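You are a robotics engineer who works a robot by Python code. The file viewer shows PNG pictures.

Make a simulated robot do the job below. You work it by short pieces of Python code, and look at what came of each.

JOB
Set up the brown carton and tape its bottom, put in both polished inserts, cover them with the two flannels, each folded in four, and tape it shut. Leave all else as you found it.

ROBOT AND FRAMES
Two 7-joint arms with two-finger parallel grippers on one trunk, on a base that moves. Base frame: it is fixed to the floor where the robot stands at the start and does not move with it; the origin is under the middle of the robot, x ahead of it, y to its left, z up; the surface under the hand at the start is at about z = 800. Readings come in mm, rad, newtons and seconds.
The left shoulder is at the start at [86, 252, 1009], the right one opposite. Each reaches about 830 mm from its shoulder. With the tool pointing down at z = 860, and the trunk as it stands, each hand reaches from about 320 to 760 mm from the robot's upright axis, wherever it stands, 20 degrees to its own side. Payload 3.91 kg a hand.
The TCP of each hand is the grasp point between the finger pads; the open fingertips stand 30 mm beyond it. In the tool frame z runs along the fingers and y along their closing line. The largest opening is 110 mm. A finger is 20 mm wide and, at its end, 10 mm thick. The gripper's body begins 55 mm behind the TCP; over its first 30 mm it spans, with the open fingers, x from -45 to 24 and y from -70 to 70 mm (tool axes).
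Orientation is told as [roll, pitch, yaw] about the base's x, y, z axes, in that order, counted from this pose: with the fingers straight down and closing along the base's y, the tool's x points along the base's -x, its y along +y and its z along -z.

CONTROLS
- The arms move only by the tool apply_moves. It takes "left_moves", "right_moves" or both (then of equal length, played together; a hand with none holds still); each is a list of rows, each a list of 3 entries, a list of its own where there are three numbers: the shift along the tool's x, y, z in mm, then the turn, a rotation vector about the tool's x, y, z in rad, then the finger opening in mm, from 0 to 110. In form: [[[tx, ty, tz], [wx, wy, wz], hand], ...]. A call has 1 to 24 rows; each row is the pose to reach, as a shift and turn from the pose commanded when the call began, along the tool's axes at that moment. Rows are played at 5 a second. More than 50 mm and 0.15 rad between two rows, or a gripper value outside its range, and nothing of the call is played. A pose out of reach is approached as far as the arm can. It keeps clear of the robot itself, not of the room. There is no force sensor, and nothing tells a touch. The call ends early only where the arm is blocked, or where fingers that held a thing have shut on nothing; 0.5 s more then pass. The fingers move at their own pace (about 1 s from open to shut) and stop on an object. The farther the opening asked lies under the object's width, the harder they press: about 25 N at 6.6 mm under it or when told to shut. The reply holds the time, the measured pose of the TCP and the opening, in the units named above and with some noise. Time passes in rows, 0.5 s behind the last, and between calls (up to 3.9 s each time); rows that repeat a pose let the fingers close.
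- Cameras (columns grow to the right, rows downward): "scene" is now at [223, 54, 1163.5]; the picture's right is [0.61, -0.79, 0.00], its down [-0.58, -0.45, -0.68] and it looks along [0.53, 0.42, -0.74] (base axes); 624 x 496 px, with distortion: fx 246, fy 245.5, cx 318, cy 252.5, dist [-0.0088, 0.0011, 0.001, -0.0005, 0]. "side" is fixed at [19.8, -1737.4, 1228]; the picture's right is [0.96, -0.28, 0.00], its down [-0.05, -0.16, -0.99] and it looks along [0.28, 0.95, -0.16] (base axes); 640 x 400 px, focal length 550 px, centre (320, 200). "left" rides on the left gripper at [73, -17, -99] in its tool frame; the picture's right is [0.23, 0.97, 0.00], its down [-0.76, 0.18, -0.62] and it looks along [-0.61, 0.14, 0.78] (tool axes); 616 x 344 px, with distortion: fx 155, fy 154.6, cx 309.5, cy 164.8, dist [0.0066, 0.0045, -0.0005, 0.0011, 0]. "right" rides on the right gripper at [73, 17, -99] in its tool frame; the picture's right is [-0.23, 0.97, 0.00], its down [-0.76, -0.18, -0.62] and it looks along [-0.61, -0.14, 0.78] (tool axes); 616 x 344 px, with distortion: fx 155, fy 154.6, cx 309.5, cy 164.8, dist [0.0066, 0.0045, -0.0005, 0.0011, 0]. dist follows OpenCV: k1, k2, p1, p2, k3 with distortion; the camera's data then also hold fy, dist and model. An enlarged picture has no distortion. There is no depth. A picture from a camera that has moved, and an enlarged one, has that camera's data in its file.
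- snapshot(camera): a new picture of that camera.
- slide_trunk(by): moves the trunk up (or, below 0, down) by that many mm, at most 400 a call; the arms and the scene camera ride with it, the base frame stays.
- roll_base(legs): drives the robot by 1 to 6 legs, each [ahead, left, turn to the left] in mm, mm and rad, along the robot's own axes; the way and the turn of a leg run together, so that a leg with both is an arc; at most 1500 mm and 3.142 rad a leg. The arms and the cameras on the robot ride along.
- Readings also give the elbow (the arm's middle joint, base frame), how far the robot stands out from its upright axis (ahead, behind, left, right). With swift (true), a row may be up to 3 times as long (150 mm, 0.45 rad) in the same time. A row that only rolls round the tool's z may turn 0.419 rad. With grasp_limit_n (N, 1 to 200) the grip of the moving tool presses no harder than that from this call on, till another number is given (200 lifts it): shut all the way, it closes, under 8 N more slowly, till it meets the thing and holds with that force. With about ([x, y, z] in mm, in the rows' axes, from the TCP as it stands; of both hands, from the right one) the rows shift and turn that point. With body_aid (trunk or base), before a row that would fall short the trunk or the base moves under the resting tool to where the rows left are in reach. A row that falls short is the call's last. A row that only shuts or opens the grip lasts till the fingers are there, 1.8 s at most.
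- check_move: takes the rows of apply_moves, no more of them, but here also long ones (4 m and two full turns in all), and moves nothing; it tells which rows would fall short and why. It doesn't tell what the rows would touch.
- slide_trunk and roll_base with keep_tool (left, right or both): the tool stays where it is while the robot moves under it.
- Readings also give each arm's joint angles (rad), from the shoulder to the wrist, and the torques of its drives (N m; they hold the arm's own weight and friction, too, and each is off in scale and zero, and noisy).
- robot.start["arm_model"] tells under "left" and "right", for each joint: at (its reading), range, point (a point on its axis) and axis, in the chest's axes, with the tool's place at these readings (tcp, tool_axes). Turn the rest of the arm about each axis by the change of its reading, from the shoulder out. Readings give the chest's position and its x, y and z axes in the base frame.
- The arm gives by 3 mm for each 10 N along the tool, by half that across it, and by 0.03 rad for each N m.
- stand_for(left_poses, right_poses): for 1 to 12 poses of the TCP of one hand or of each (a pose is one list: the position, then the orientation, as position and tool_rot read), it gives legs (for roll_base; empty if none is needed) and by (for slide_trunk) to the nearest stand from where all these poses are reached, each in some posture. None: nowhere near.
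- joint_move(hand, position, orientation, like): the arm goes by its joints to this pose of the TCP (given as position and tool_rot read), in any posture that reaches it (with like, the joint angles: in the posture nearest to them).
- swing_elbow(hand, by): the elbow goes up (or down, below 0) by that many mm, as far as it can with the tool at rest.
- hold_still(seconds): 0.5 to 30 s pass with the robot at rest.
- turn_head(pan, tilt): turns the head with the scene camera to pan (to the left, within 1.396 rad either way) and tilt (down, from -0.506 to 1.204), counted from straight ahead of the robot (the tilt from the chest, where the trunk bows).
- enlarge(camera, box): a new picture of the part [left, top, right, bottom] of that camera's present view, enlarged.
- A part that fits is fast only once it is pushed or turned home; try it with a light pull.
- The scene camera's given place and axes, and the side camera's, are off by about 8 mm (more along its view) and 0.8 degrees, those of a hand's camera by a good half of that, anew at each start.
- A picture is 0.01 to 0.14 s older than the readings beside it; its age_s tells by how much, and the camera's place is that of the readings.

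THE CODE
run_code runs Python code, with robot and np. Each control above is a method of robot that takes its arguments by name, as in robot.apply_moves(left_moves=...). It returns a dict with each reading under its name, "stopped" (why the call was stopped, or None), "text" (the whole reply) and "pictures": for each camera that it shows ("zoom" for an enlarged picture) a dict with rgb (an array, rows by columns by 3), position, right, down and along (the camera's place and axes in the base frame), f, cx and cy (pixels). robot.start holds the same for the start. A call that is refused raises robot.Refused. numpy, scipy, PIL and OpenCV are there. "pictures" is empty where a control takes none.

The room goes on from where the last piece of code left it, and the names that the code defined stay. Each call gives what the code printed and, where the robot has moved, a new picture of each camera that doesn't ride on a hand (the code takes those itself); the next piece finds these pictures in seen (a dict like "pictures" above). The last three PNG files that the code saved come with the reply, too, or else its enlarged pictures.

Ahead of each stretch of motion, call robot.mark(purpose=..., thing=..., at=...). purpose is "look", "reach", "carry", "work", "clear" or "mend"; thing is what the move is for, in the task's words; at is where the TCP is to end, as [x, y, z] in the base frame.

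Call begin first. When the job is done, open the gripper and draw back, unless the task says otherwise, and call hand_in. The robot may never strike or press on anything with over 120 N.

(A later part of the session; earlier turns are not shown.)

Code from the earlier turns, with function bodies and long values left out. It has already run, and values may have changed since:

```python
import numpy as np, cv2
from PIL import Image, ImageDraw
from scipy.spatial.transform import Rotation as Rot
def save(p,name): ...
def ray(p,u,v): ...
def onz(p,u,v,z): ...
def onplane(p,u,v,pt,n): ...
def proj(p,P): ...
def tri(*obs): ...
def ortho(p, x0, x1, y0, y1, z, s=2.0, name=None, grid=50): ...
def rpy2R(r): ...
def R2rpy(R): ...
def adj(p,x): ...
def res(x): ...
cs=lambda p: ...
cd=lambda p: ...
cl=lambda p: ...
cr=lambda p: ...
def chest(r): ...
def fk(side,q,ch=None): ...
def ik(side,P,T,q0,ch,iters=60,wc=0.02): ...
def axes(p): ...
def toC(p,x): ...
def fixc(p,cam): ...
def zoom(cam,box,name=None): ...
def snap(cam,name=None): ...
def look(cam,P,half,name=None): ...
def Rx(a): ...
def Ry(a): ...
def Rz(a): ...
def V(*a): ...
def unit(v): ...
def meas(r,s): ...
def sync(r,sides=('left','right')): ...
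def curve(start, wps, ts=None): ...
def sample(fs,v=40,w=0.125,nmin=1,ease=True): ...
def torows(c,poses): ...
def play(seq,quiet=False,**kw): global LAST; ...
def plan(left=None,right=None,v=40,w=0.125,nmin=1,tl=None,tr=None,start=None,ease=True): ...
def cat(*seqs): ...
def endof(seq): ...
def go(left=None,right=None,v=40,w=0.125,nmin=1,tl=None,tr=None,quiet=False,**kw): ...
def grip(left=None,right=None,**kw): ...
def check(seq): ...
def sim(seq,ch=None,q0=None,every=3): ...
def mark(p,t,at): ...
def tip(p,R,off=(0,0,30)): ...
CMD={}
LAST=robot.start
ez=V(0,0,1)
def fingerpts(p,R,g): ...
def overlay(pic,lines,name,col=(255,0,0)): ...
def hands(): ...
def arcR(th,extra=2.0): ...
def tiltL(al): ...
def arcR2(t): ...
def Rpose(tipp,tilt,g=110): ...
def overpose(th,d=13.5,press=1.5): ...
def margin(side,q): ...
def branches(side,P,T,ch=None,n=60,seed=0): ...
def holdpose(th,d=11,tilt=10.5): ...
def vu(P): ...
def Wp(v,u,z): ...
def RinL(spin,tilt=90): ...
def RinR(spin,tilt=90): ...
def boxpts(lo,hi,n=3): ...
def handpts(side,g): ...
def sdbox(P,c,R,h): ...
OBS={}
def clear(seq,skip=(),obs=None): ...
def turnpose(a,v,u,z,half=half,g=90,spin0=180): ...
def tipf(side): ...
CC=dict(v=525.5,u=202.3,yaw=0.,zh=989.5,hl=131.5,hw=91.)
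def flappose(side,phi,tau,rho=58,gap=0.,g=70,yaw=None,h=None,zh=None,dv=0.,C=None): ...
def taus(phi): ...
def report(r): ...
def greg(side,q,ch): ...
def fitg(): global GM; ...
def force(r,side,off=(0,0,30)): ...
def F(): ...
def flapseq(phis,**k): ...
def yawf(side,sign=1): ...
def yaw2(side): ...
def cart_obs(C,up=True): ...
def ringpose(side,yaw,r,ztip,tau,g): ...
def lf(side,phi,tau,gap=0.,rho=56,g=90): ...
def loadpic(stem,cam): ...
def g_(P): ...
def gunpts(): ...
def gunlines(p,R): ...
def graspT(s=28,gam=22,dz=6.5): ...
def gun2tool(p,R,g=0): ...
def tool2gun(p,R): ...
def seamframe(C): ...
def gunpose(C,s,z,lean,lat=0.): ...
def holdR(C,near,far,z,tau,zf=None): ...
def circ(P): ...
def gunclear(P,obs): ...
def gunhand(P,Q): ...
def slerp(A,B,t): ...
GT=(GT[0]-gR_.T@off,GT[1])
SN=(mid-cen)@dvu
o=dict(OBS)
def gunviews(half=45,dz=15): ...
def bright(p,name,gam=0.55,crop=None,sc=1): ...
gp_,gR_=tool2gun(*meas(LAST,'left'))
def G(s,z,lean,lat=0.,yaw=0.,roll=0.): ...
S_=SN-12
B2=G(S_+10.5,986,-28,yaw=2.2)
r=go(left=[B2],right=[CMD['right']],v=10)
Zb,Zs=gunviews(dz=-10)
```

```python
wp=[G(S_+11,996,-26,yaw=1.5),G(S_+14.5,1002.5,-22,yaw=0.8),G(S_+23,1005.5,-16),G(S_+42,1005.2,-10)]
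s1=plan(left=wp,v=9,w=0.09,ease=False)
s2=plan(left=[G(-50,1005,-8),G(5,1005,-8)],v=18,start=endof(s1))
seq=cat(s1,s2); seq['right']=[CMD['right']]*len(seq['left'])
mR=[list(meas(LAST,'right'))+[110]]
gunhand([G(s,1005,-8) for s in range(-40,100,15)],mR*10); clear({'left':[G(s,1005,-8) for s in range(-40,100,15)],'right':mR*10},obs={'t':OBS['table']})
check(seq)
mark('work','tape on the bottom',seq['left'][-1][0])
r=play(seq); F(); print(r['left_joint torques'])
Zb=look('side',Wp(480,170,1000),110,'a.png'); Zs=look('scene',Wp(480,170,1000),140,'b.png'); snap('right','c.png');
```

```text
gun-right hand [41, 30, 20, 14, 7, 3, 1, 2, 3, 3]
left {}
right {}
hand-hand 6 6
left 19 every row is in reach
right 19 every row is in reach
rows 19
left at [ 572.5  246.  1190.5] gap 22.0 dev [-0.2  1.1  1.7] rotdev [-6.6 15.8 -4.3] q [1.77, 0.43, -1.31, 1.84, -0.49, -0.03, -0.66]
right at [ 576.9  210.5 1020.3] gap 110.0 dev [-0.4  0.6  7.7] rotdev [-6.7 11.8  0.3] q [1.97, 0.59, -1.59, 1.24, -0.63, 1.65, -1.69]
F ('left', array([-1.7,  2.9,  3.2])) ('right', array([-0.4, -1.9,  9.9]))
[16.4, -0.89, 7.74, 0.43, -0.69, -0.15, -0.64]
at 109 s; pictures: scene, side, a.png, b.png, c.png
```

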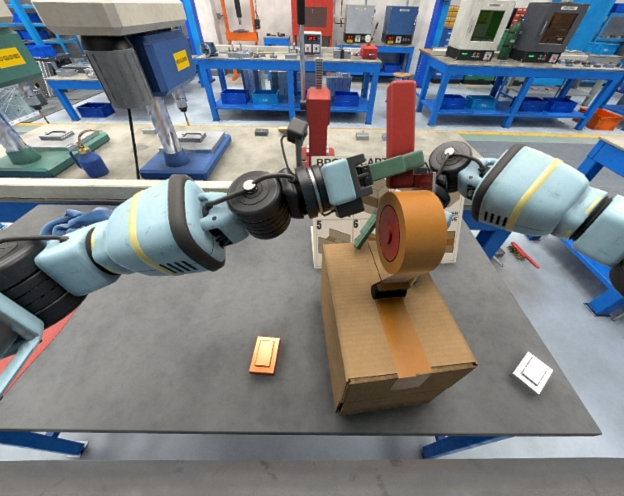

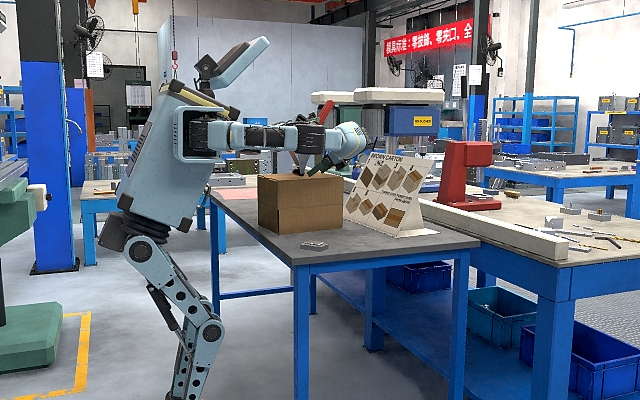

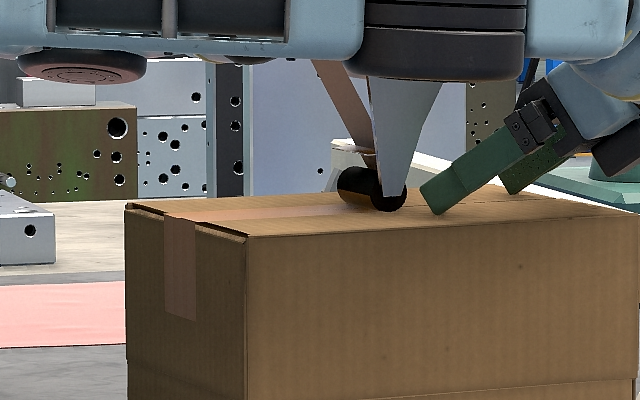

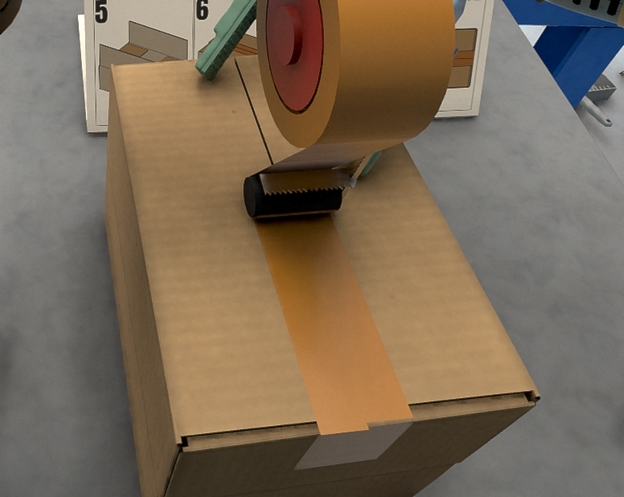

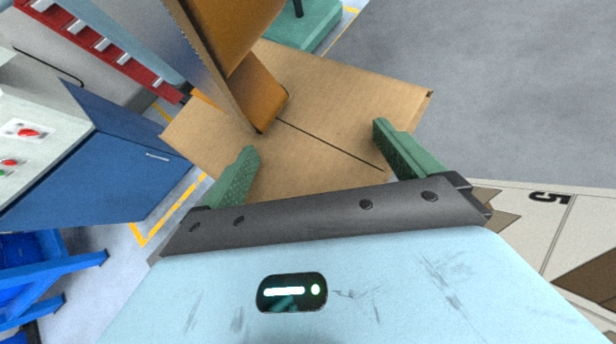

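```python
CMD['right'][0]=CMD['right'][0]+V(-0.5,0.8,3.0)
seq=plan(right=[holdR(CC,(14,-58),(110,12),1006,54),holdR(CC,(-15,-64),(85,-45),1009,51),holdR(CC,(-38,-62),(62,-62),1000,48),holdR(CC,(-40,-62),(60,-62),992,48)],v=22,w=0.1)
seq['left']=[CMD['left']]*len(seq['right']); gunhand(seq['left'],seq['right']); clear(seq,obs={'t':OBS['table']})
gunhand([G(s,1005,-5) for s in range(0,150,15)],[seq['right'][-1]]*10)
mark('work','brown carton',seq['right'][-1][0])
r=play(seq); F()
Zb=look('side',Wp(540,170,980),130,'a.png'); Zs=look('scene',Wp(540,170,1000),140,'b.png'); Rc=snap('right','c.png');
```

```text
gun-right hand [13, 15, 22, 26, 26, 25, 27, 34, 36]
right {}
left {}
hand-hand 12 1
gun-right hand [33, 36, 26, 23, 24, 23, 26, 36, 49, 62]
rows 9
left at [ 573.5  245.8 1190.3] gap 22.0 dev [0.8 0.9 1.5] rotdev [-5.1 15.7 -4.6] q [1.77, 0.43, -1.31, 1.84, -0.49, -0.03, -0.66]
right at [ 519.9  148.2 1022.8] gap 91.0 dev [0.2 0.  3.4] rotdev [ 4.4 -0.5 -5.7] q [2.06, 1.14, -1.66, 1.98, -0.86, 1.01, -1.06]
F ('left', array([-0.4,  0.9,  2.5])) ('right', array([-0.6, -3.6, 11.1]))
at 111 s; pictures: scene, side, a.png, b.png, c.png
```

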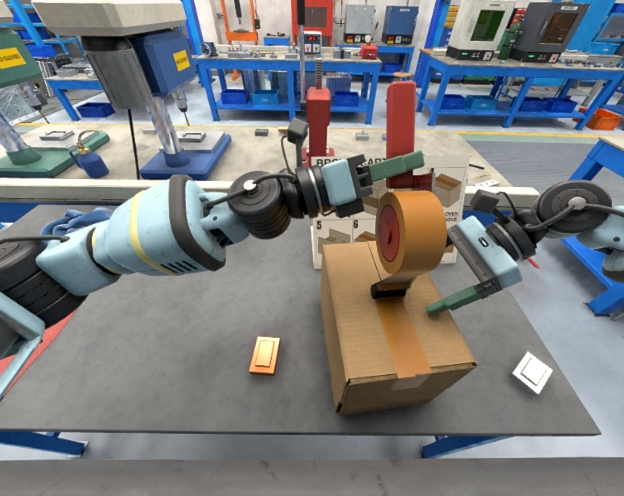

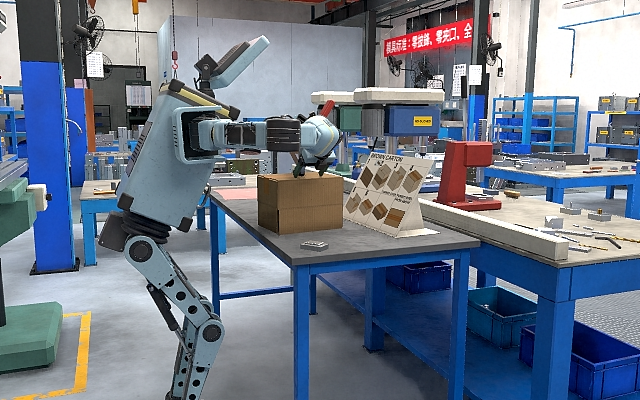

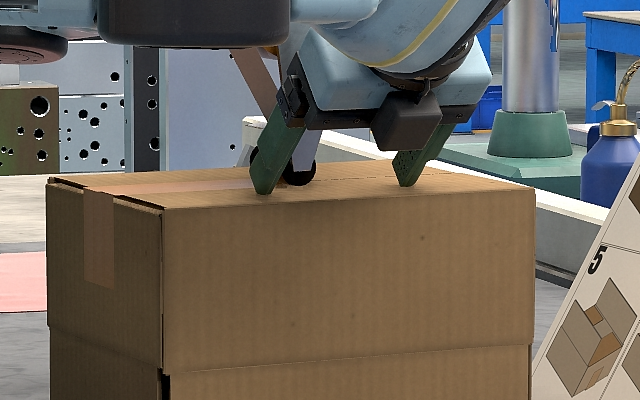

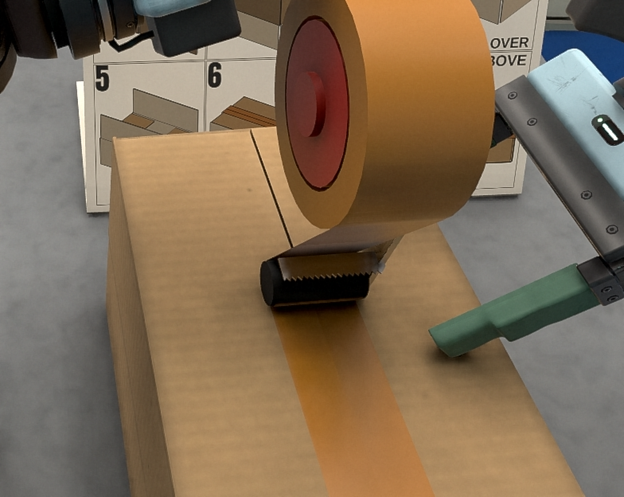

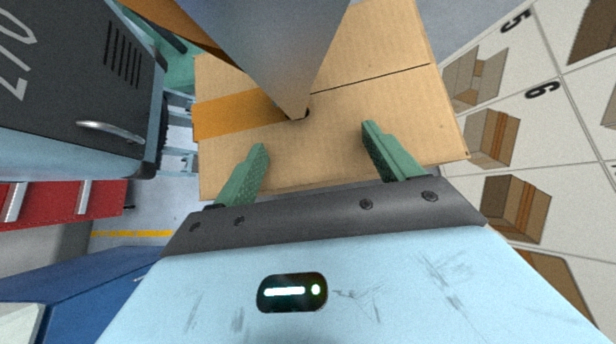

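```python
c,d,l=seamframe(CC)
sl=lambda P:np.array([(P-c)@d,(P-c)@l,P[2]])
print('seam far',sl(onz(Zs,251,130,996)),'FL',sl(onz(Zs,114,138,994)))
print('right cam',sl(onz(Rc,430,64,996)),sl(onz(Rc,469,159,992)))
print('side',sl(onplane(Zb,535,215,c-l*92,l)),sl(onplane(Zb,162,240,c-l*92,l)))
Rz_=look('right',c+d*130+ez*995,60,'a.png')
```

```text
seam far [131.3   2.2 996. ] FL [133.9  94.3 994. ]
right cam [132.   -2.4 996. ] [140.  -94.7 992. ]
side [137.2 -92.  975.7] [-124.2  -92.   975.1]
at 111 s; pictures: a.png
```

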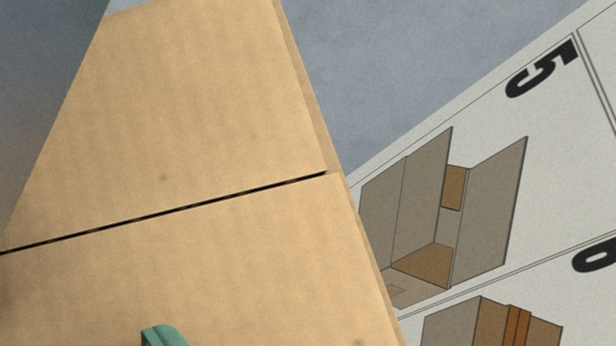

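```python
SF=136.5
s1=plan(left=[G(60,1004.8,-5),G(112,1004.2,3)],v=18,w=0.1,ease=False)
s2=plan(left=[G(SF-5,1004,8),G(SF+3,1001.5,10),G(SF+7,995,12,yaw=0.7),G(SF+8,980,12,yaw=1.3)],v=8,w=0.08,start=endof(s1))
seq=cat(s1,s2); seq['right']=[CMD['right']]*len(seq['left'])
rest=plan(left=[G(SF+8,926,12,yaw=1.3),G(SF+14,926,-10,yaw=1.3)],start=endof(seq))
full=cat(seq,rest); check(full); clear({'left':full['left']},obs=o); gunclear(full['left'],o)
mark('work','tape on the bottom',seq['left'][-1][0])
r=play(seq); F(); print(r['left_joint torques'])
Zb,Zs=gunviews(dz=0)
```

```text
left 26 every row is in reach
right 26 every row is in reach
left {}
gun {'box/roller': (-3.8, 6), 'box/roll': (-0.4, 23), 'box/blade': (-0.5, 23)}
rows 20
left at [ 766.3  288.1 1128.7] gap 25.0 dev [0.6 0.7 2. ] rotdev [-7.1 30.3  1.8] q [1.72, 0.13, -1.12, 0.91, -0.39, 0.55, -0.62]
right at [ 519.8  148.1 1022.7] gap 91.0 dev [ 0.1 -0.1  3.3] rotdev [ 5.1  1.  -4.2] q [2.06, 1.14, -1.66, 1.98, -0.85, 1.01, -1.06]
F ('left', array([ 0.8, -0. ,  2.9])) ('right', array([-0.5, -4.1, 10.8]))
[19.74, -1.78, 5.97, 2.42, -0.55, 0.24, -1.02]
roller [653.5 189.1 986.3]
at 115 s; pictures: scene, side, a.png, b.png, c.png
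```

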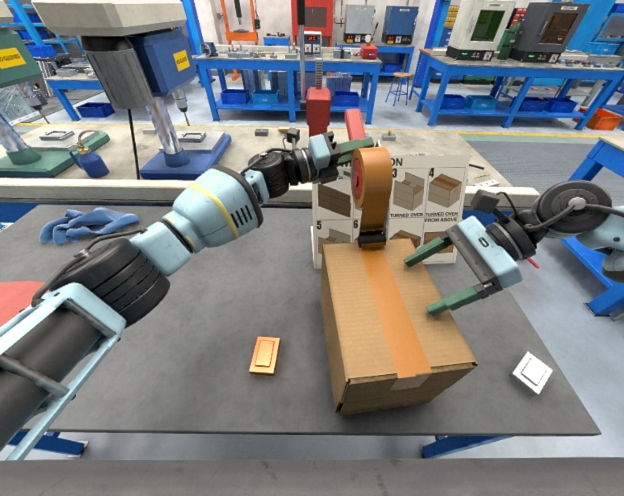

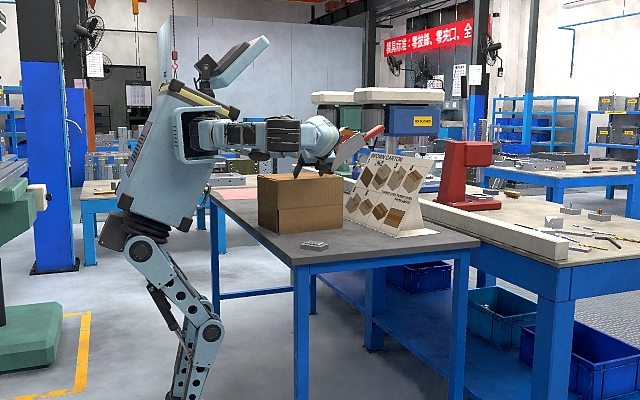

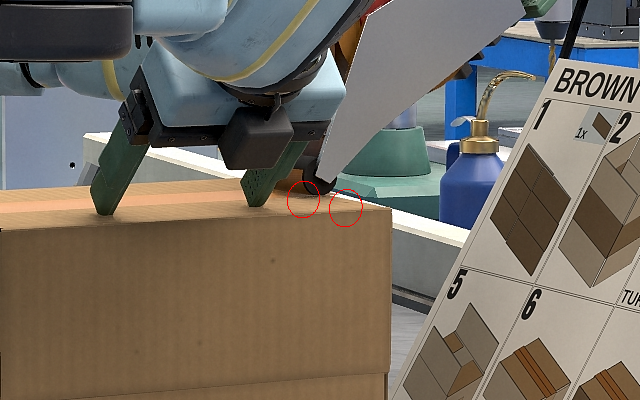

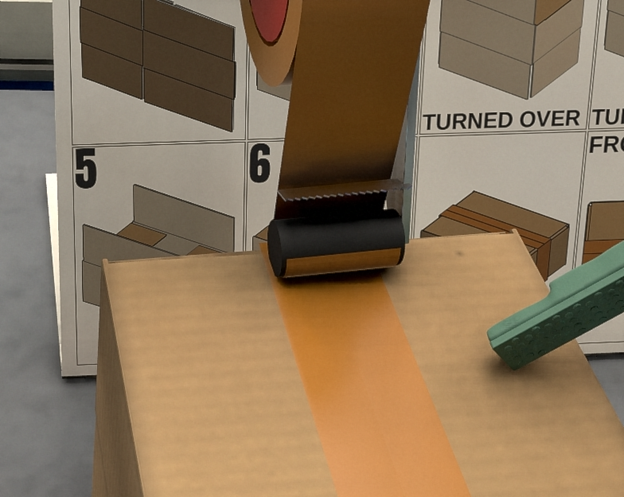

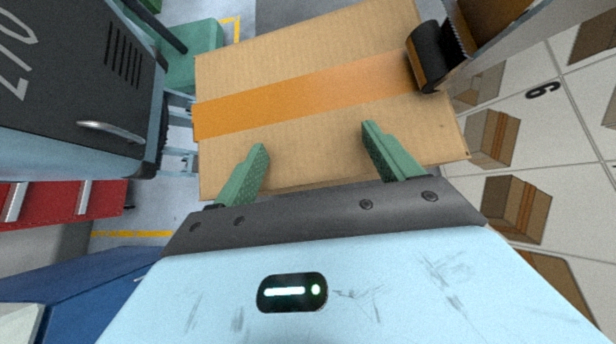

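```python
seq=plan(left=[G(133,998,8,yaw=0.6),G(127,1007,-2)],v=10,w=0.08); seq['right']=[CMD['right']]*len(seq['left'])
mark('mend','tape on the bottom',seq['left'][-1][0])
r=play(seq); F(); print(r['left_joint torques'])
Zb,Zs=gunviews(dz=0)
```

```text
rows 9
left at [ 710.6  273.8 1182.3] gap 22.0 dev [-0.1  0.8  0.4] rotdev [-2.7  1.4 -3.4] q [1.72, 0.23, -1.1, 1.22, -0.48, 0.44, -0.72]
right at [ 519.9  148.  1022.7] gap 91.0 dev [ 0.2 -0.2  3.3] rotdev [ 5.1  1.  -4.2] q [2.06, 1.14, -1.66, 1.98, -0.85, 1.01, -1.06]
F ('left', array([ 0.4, -0.9,  0.3])) ('right', array([-0.2, -2.5,  9.8]))
[20.42, -0.92, 8.19, 3.11, -0.03, -0.07, -0.33]
roller [ 639.6  188.1 1007.6]
at 117 s; pictures: scene, side, a.png, b.png, c.png
```

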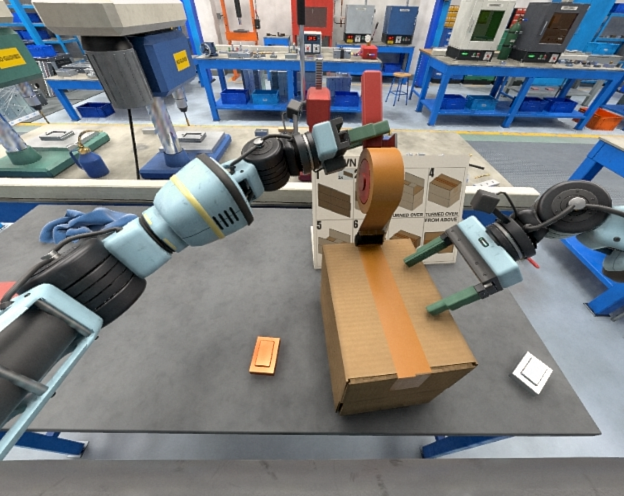

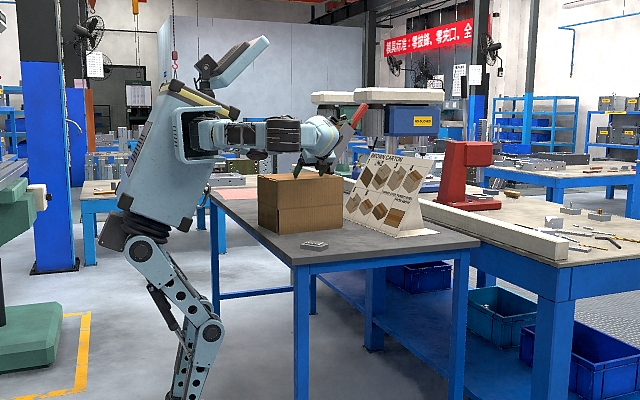

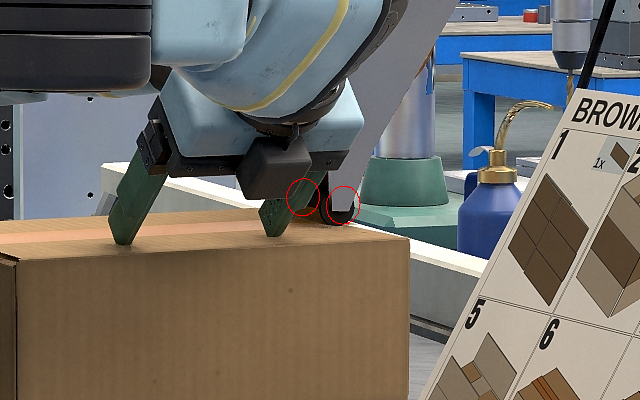

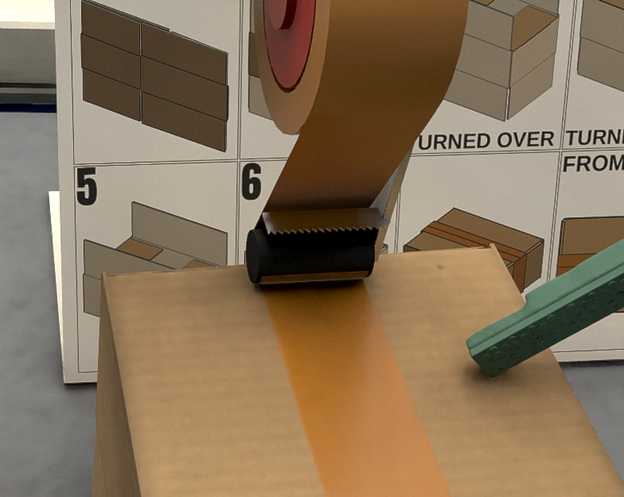

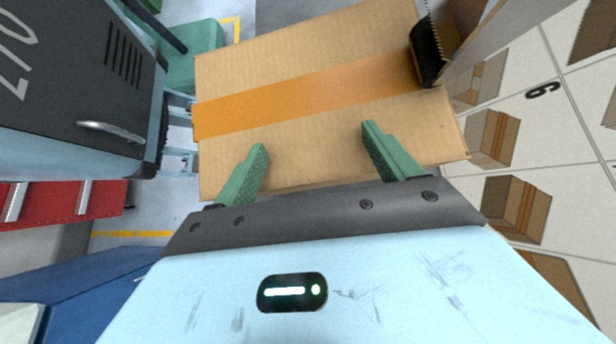

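```python
gp_,gR_=tool2gun(*meas(LAST,'left')); GT=(GT[0]-gR_.T@(d*-3.3),GT[1])
seq=plan(left=[G(131,1006.2,-2),G(138,1005.6,-2),G(144,1002.8,0),G(148,997,3,yaw=0.6),G(148,989,7,yaw=1.3),G(145,976,11,yaw=1.3)],v=7,w=0.06); seq['right']=[CMD['right']]*len(seq['left'])
mark('work','tape on the bottom',seq['left'][-1][0])
r=play(seq); F(); print(r['left_joint torques'])
Zb,Zs=gunviews(dz=10)
```

```text
rows 14
left at [ 769.4  289.4 1130.6] gap 22.0 dev [2.6 1.8 6.3] rotdev [-11.7  28.1   4.1] q [1.72, 0.12, -1.09, 0.88, -0.42, 0.57, -0.63]
right at [ 520.2  148.2 1022.6] gap 91.0 dev [0.5 0.  3.2] rotdev [ 5.1  1.  -4.2] q [2.06, 1.14, -1.66, 1.98, -0.85, 1.01, -1.06]
F ('left', array([ 7.9, -0.2,  7.7])) ('right', array([-0.3, -3. , 10.9]))
[16.6, -3.15, 2.69, 4.78, -1.04, 1.67, -0.69]
roller [656.4 189.  986.5]
at 121 s; pictures: scene, side, a.png, b.png, c.png
```

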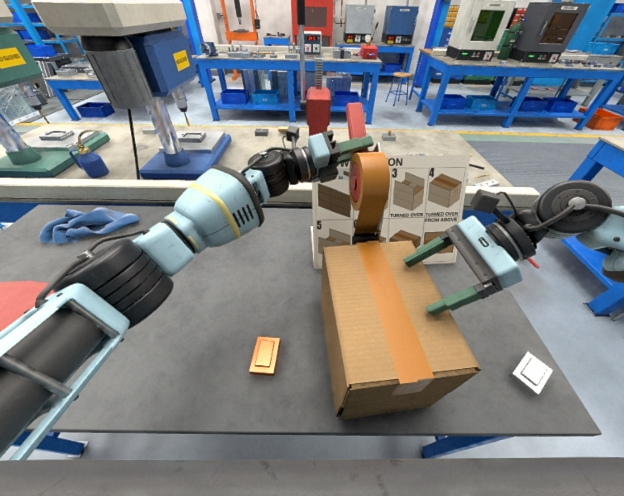

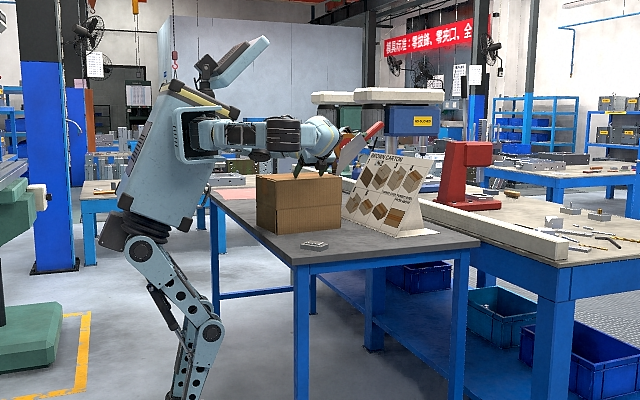

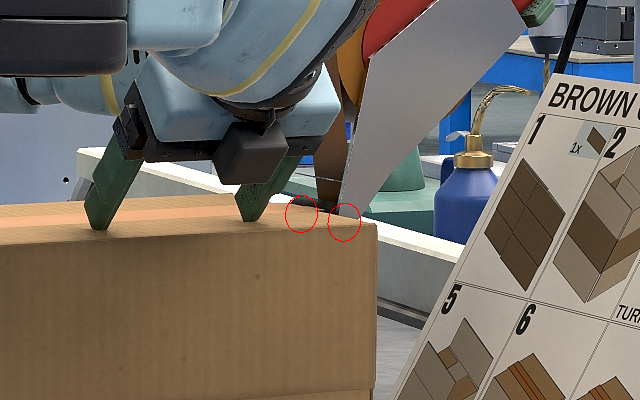

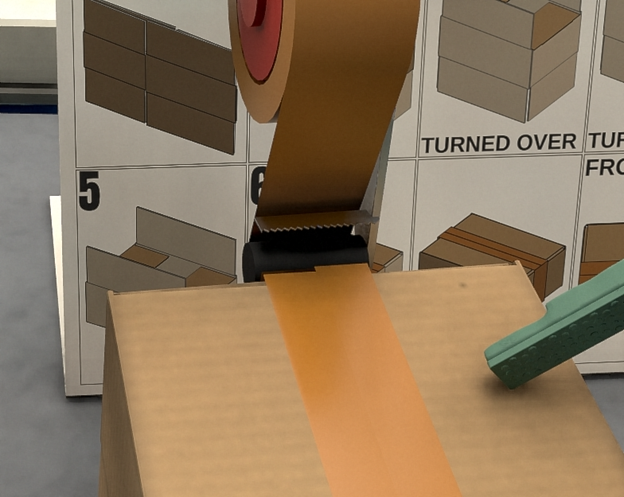

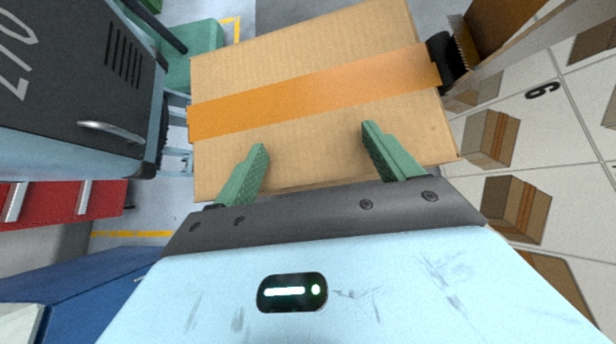

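```python
print('side',sl(onplane(Zb,377,260,c-l*92,l)))
print('scene FL',sl(onz(Zs,110,292,992)),'FR',sl(onz(Zs,520,262,992)),'tape end',sl(onz(Zs,264,275,996)),sl(onz(Zs,367,264,996)))
gp_,gR_=tool2gun(*meas(LAST,'left')); print('model roller',sl(gp_))
Rz_=look('right',gp_,45,'a.png'); overlay(Rz_,gunlines(gp_,gR_)[:2]+gunlines(gp_,gR_)[4:5],'a.png'); overlay(Zs,gunlines(gp_,gR_)[:5],'b.png')
```

```text
side [131.2 -92.  971. ]
scene FL [129.7  93.4 992. ] FR [132.4 -92.1 992. ] tape end [130.2  25.8 996. ] [133.1 -21.1 996. ]
model roller [143.5  -0.2 986.5]
at 121 s; pictures: a.png, b.png
```

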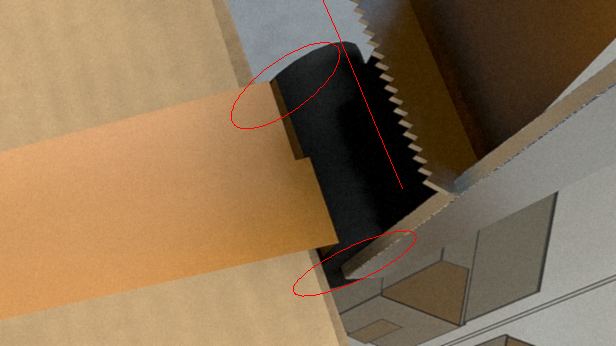

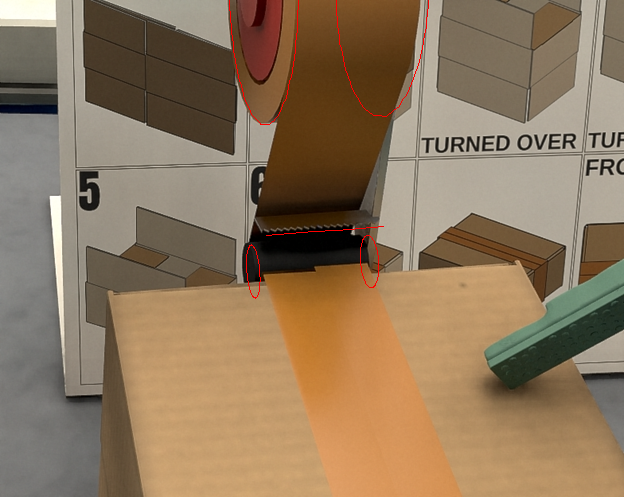

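```python
seq=plan(left=[G(148.5,985,9,yaw=1),G(148,976,8,yaw=1),G(146,966,8,yaw=1)],v=7,w=0.06); seq['right']=[CMD['right']]*len(seq['left'])
mark('work','tape on the bottom',seq['left'][-1][0])
r=play(seq); F(); print(r['left_joint torques'])
Zb,Zs=gunviews(dz=10); gp_,gR_=tool2gun(*meas(LAST,'left')); print(sl(gp_)); look('right',gp_+ez*20,45,'c.png');
```

```text
rows 6
left at [ 764.4  288.2 1127.1] gap 23.8 dev [4.1 2.8 6. ] rotdev [-4.1 33.3  8.4] q [1.7, 0.13, -1.08, 0.91, -0.44, 0.56, -0.68]
right at [ 520.3  148.2 1022.6] gap 91.0 dev [0.6 0.  3.2] rotdev [ 5.1  1.  -4.2] q [2.06, 1.14, -1.66, 1.98, -0.85, 1.01, -1.06]
F ('left', array([7.9, 1.4, 8.5])) ('right', array([-0.3, -1.5,  9.8]))
[16.02, -4.07, 2.06, 4.9, -1.07, 1.79, -0.76]
roller [658.3 190.6 976.3]
[145.6   1.2 976.3]
at 122 s; pictures: scene, side, a.png, b.png, c.png
```

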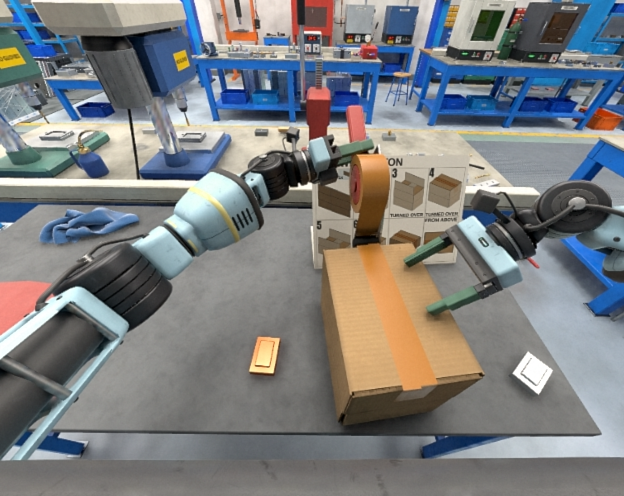

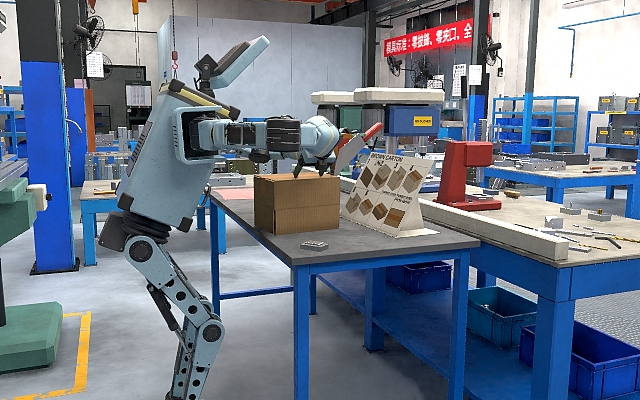

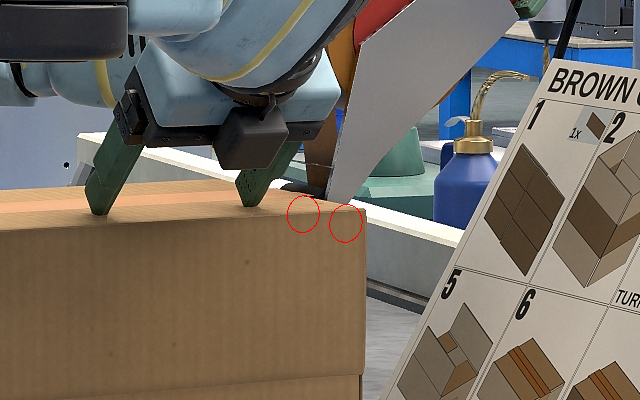

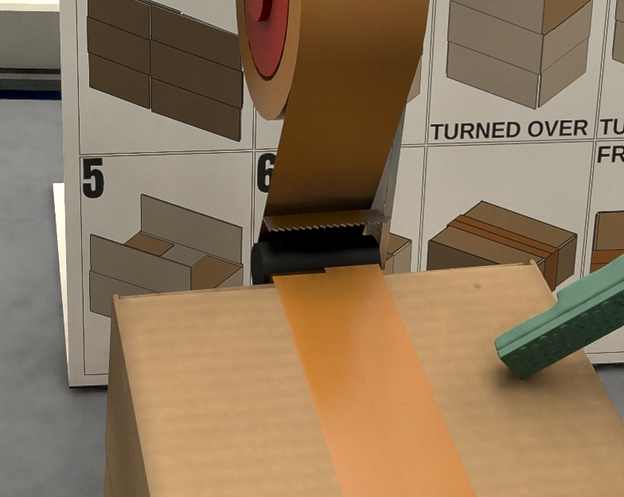

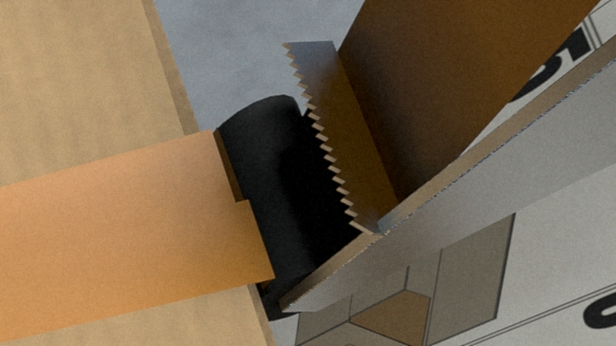

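```python
print('scene FL',sl(onz(Zs,114,296,992)),'FR',sl(onz(Zs,535,262,992)))
seq=plan(left=[G(143,982,7,yaw=1),G(146,990,4,yaw=1),G(150,988,4,yaw=1)],v=7,w=0.06); seq['right']=[CMD['right']]*len(seq['left'])
mark('mend','tape on the bottom',seq['left'][-1][0])
r=play(seq); F(); print(r['left_joint torques'])
Zb,Zs=gunviews(dz=10); gp_,gR_=tool2gun(*meas(LAST,'left')); print(sl(gp_)); look('right',gp_+ez*10,45,'c.png');
```

```text
scene FL [120.8  94.5 992. ] FR [125.1 -91.3 992. ]
rows 7
left at [ 753.3  283.8 1151.3] gap 22.0 dev [-0.   0.  -0.3] rotdev [-0.6  4.2  3.2] q [1.71, 0.14, -1.07, 0.98, -0.47, 0.55, -0.72]
right at [ 520.3  148.  1022.7] gap 91.0 dev [ 0.6 -0.2  3.3] rotdev [ 5.1  1.  -4.2] q [2.06, 1.14, -1.66, 1.98, -0.85, 1.01, -1.06]
F ('left', array([-0. , -0.3, -5.5])) ('right', array([ 0.3, -2.7,  9.6]))
[23.61, -2.39, 9.78, 4.61, 1.12, -0.12, 0.13]
roller [662.2 189.4 988.2]
[149.3  -0.3 988.2]
at 124 s; pictures: scene, side, a.png, b.png, c.png
```

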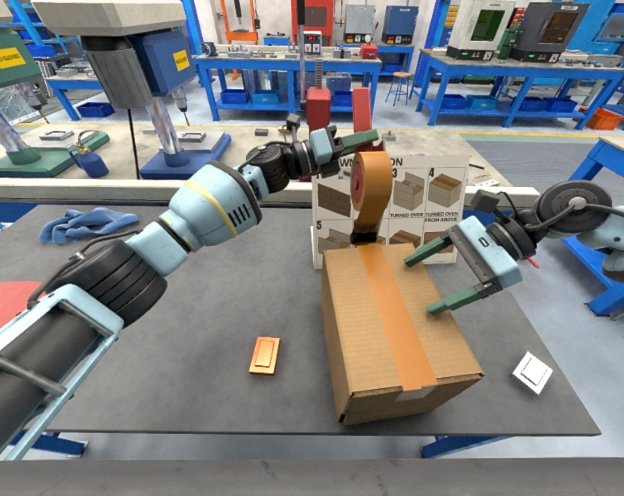

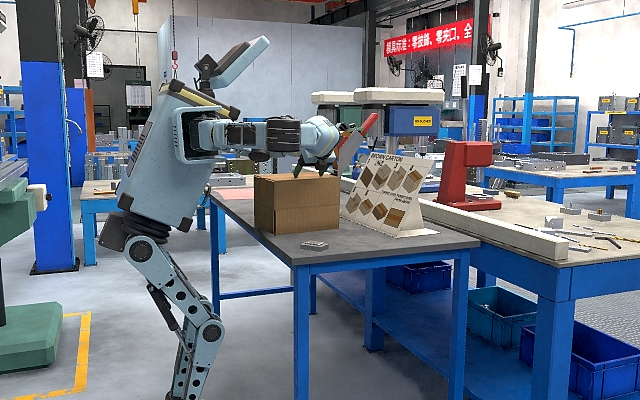

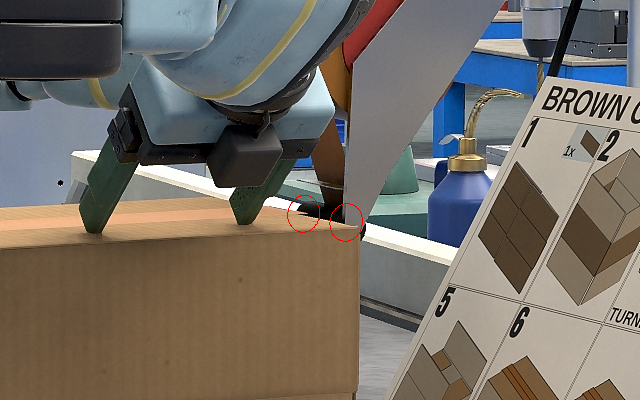

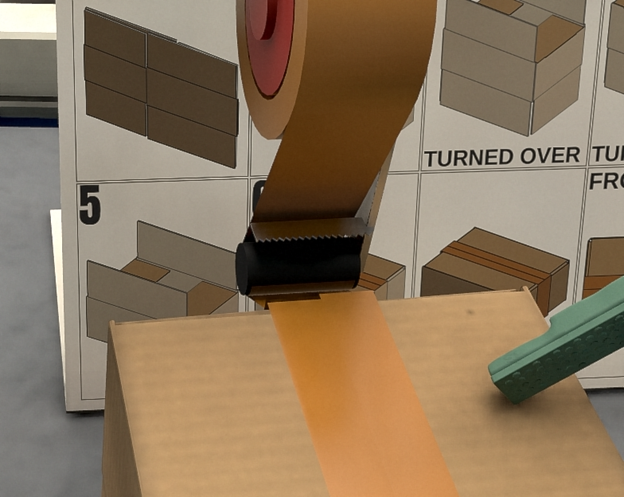

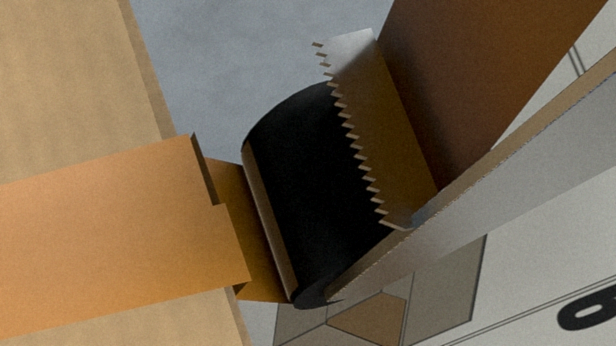

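```python
SF=123.
seq=plan(left=[G(145,978,7,yaw=1.3),G(SF+16,968,10,yaw=1.3)],v=7,w=0.06); seq['right']=[CMD['right']]*len(seq['left'])
mark('work','tape on the bottom',seq['left'][-1][0])
r=play(seq); F(); print(r['left_joint torques'])
Zb,Zs=gunviews(dz=10); gp_,gR_=tool2gun(*meas(LAST,'left')); print(sl(gp_)); look('right',gp_+ez*20,45,'c.png');
```

```text
rows 6
left at [ 758.7  286.3 1118.5] gap 22.0 dev [ 0.3  0.5 -0.1] rotdev [ 3.2 -4.5 -1.8] q [1.67, 0.13, -1.07, 0.94, -0.45, 0.56, -0.69]
right at [ 520.3  148.  1022.7] gap 91.0 dev [ 0.6 -0.2  3.3] rotdev [ 5.1  1.  -4.2] q [2.06, 1.14, -1.66, 1.98, -0.85, 1.01, -1.06]
F ('left', array([-0.2, -0.1, -5.5])) ('right', array([ 0.1, -2.4,  9.9]))
[23.85, -2.69, 9.48, 4.62, 1.06, 0.01, 0.14]
roller [652.9 189.7 967.2]
[140.1   1.  967.2]
at 125 s; pictures: scene, side, a.png, b.png, c.png
```

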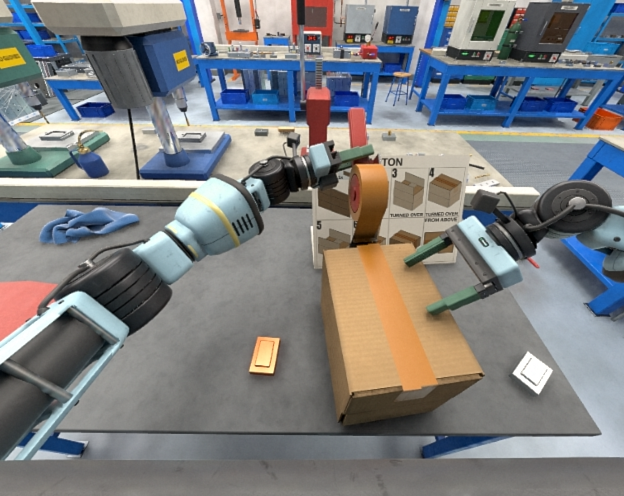

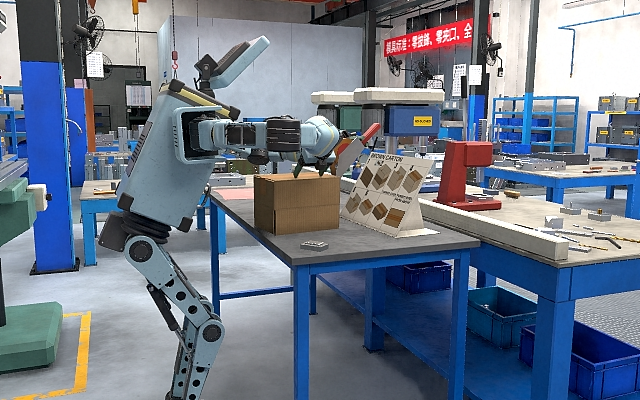

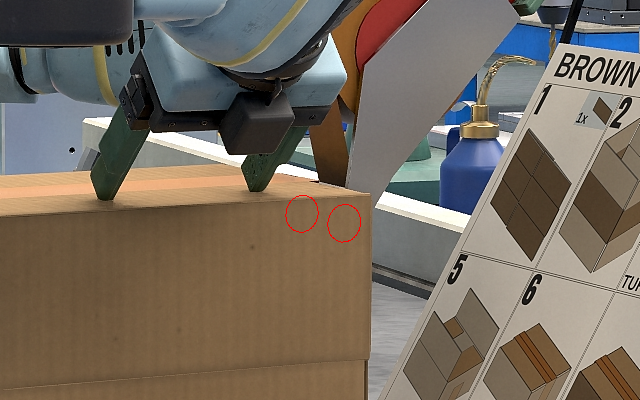

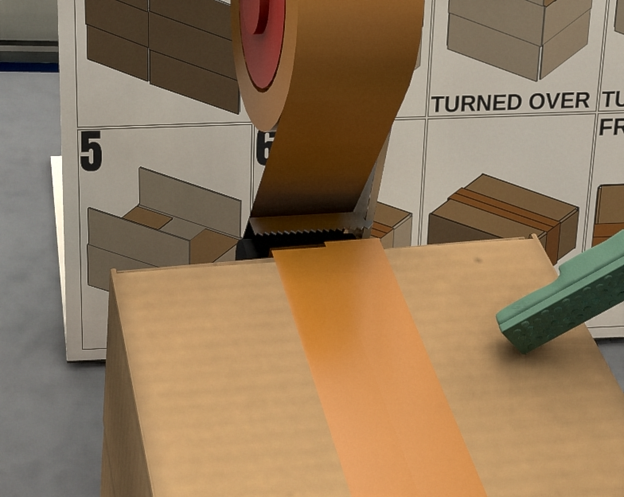

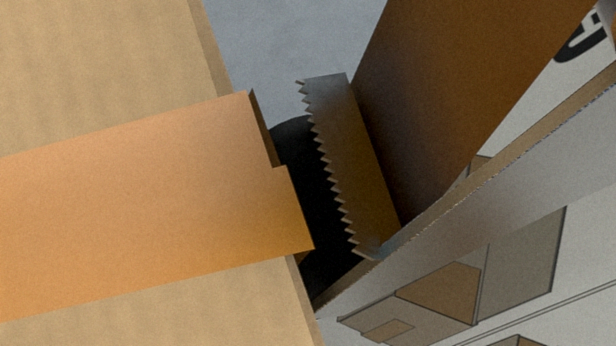

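```python
Rz_=look('right',gp_+ez*20,45); Zs=look('scene',gp_+ez*90,130); overlay(Zs,gunlines(gp_,gR_)+hands(),'a.png'); Zb=look('side',gp_+ez*100+d*60,130); overlay(Zb,gunlines(gp_,gR_),'b.png')
Zs2=look('scene',gp_+ez*20,40,'c.png')
```

```text
at 125 s; pictures: a.png, b.png, c.png
```

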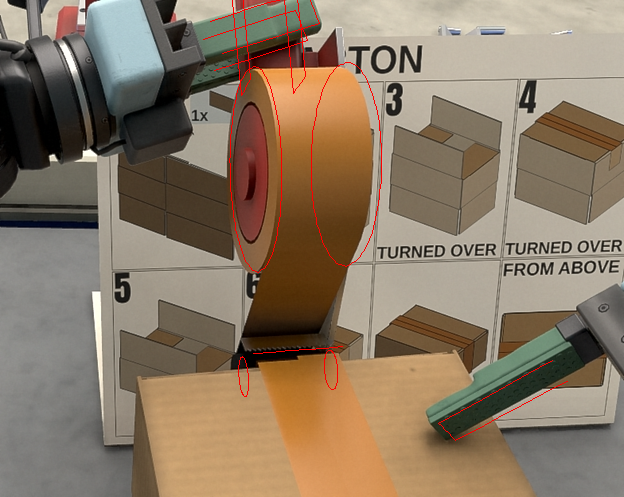

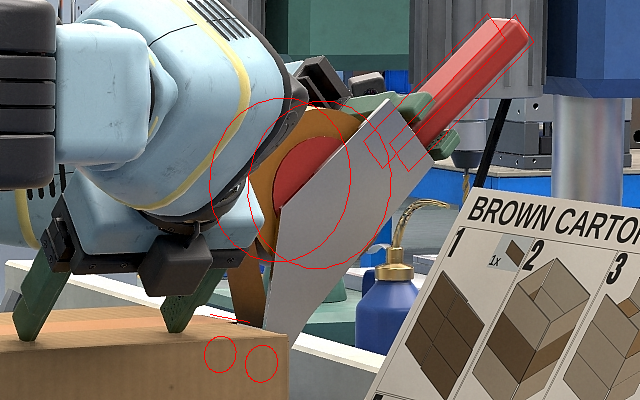

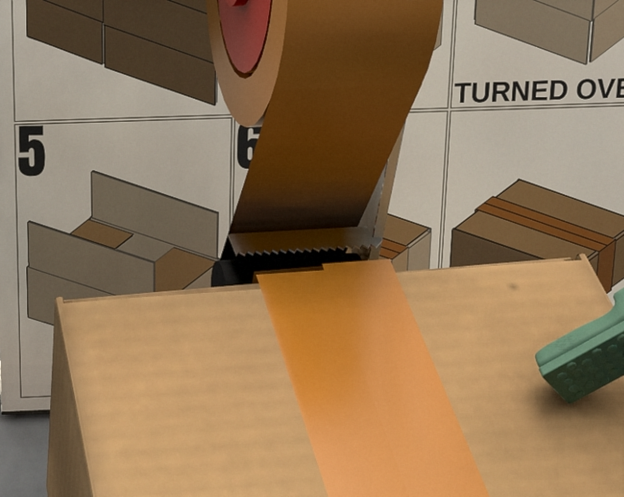

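```python
def gstep(wps,v=7,w=0.06):
    seq=plan(left=wps,v=v,w=w); seq['right']=[CMD['right']]*len(seq['left']); r=play(seq); F()
    gp_,gR_=tool2gun(*meas(LAST,'left')); print('roller',sl(gp_),'t7',r['left_joint torques'][5:]); return gp_
mark('work','tape on the bottom',G(SF+8,958,9)[0])
gstep([G(SF+7.5,968,9,lat=-3,yaw=1.3)])
gp_=gstep([G(SF+9,958,9,lat=-3,yaw=1.3)])
Zb=look('side',gp_+ez*10,45,'a.png'); look('right',gp_+ez*25,45,'c.png');
```

```text
rows 3
left at [ 748.6  281.7 1120.5] gap 22.0 dev [ 0.5  1.1 -0.4] rotdev [ 6.3 -4.3  1.8] q [1.66, 0.16, -1.08, 1.01, -0.46, 0.51, -0.68]
right at [ 520.4  148.1 1022.6] gap 91.0 dev [ 0.7 -0.1  3.2] rotdev [ 5.1  1.  -2.2] q [2.06, 1.14, -1.66, 1.98, -0.85, 1.01, -1.06]
F ('left', array([ 1.5, -0.2, -5. ])) ('right', array([-0.5, -2.3,  9.2]))
roller [132.1  -1.4 966.9] t7 [0.28, 0.37]
rows 2
left at [ 749.9  281.  1110.7] gap 22.0 dev [ 0.3  0.1 -0.2] rotdev [ 3.6 -0.1 -1.3] q [1.64, 0.14, -1.07, 1.0, -0.46, 0.53, -0.7]
right at [ 520.4  147.9 1022.6] gap 91.0 dev [ 0.7 -0.3  3.2] rotdev [ 5.1  1.  -4.2] q [2.06, 1.14, -1.66, 1.98, -0.85, 1.01, -1.06]
F ('left', array([ 0.3,  0.1, -5.9])) ('right', array([ 0.3, -2.5, 10.3]))
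roller [132.4  -2.3 957.7] t7 [0.09, 0.33]
at 127 s; pictures: scene, side, a.png, c.png
```

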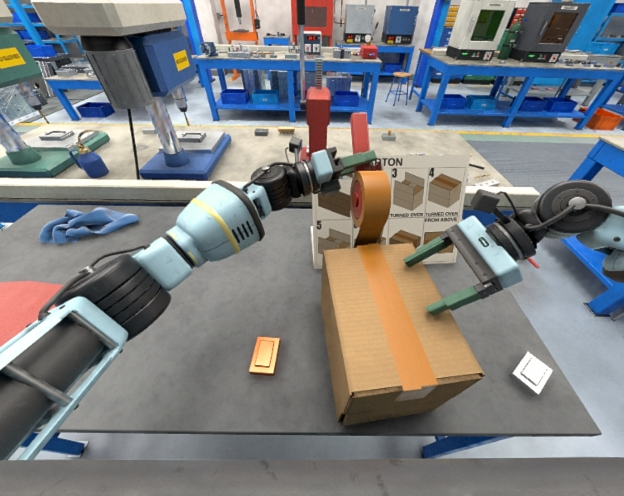

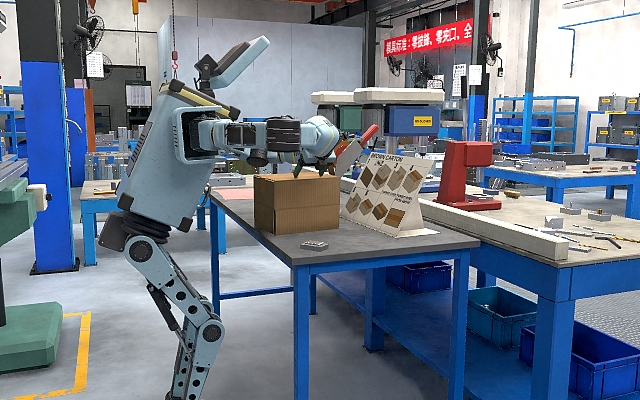

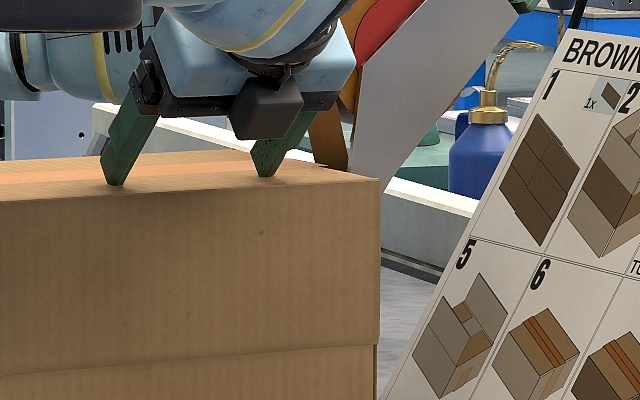

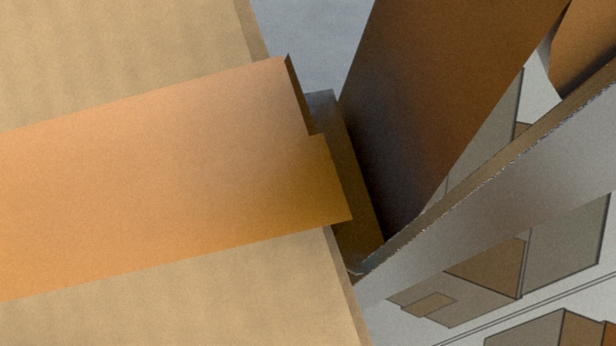

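```python
mark('work','tape on the bottom',G(SF+5,928,9)[0])
gstep([G(SF+4.5,957,9,lat=-3,yaw=1.3),G(SF+4.5,945,9,lat=-3,yaw=1.3)],v=5)
if abs(meas(LAST,'left')[0][2]-CMD['left'][0][2])<2.5:
    gp_=gstep([G(SF+4.5,929,9,lat=-3,yaw=1.3)],v=6)
Zb=look('side',gp_+ez*60,45,'a.png'); look('right',gp_+ez*55,45,'c.png'); look('scene',gp_+ez*70,60,'b.png');
```

```text
rows 5
left at [ 747.   282.3 1098.1] gap 22.2 dev [1.8 2.3 0.2] rotdev [ 4.6 -8.9  4.6] q [1.61, 0.15, -1.06, 1.01, -0.47, 0.52, -0.73]
right at [ 520.5  148.3 1022.7] gap 91.0 dev [0.8 0.1 3.3] rotdev [ 5.1  1.  -4.2] q [2.06, 1.14, -1.66, 1.98, -0.85, 1.01, -1.06]
F ('left', array([ 3. ,  0.4, -4.4])) ('right', array([-0. , -3.2, 10.9]))
roller [131.3  -1.3 943.9] t7 [0.74, 0.58]
rows 4
left at [ 746.9  282.1 1082.8] gap 22.2 dev [1.7 2.1 0.9] rotdev [ 5.9 -8.1  3.8] q [1.58, 0.14, -1.05, 0.99, -0.47, 0.54, -0.76]
right at [ 520.5  148.3 1022.7] gap 91.0 dev [0.8 0.1 3.3] rotdev [ 5.1  1.  -4.2] q [2.06, 1.14, -1.66, 1.98, -0.85, 1.01, -1.06]
F ('left', array([ 2.5,  0.6, -4.6])) ('right', array([-0.8, -3. , 11.2]))
roller [131.   -1.1 928.7] t7 [0.69, 0.49]
at 129 s; pictures: scene, side, a.png, c.png, b.png
```

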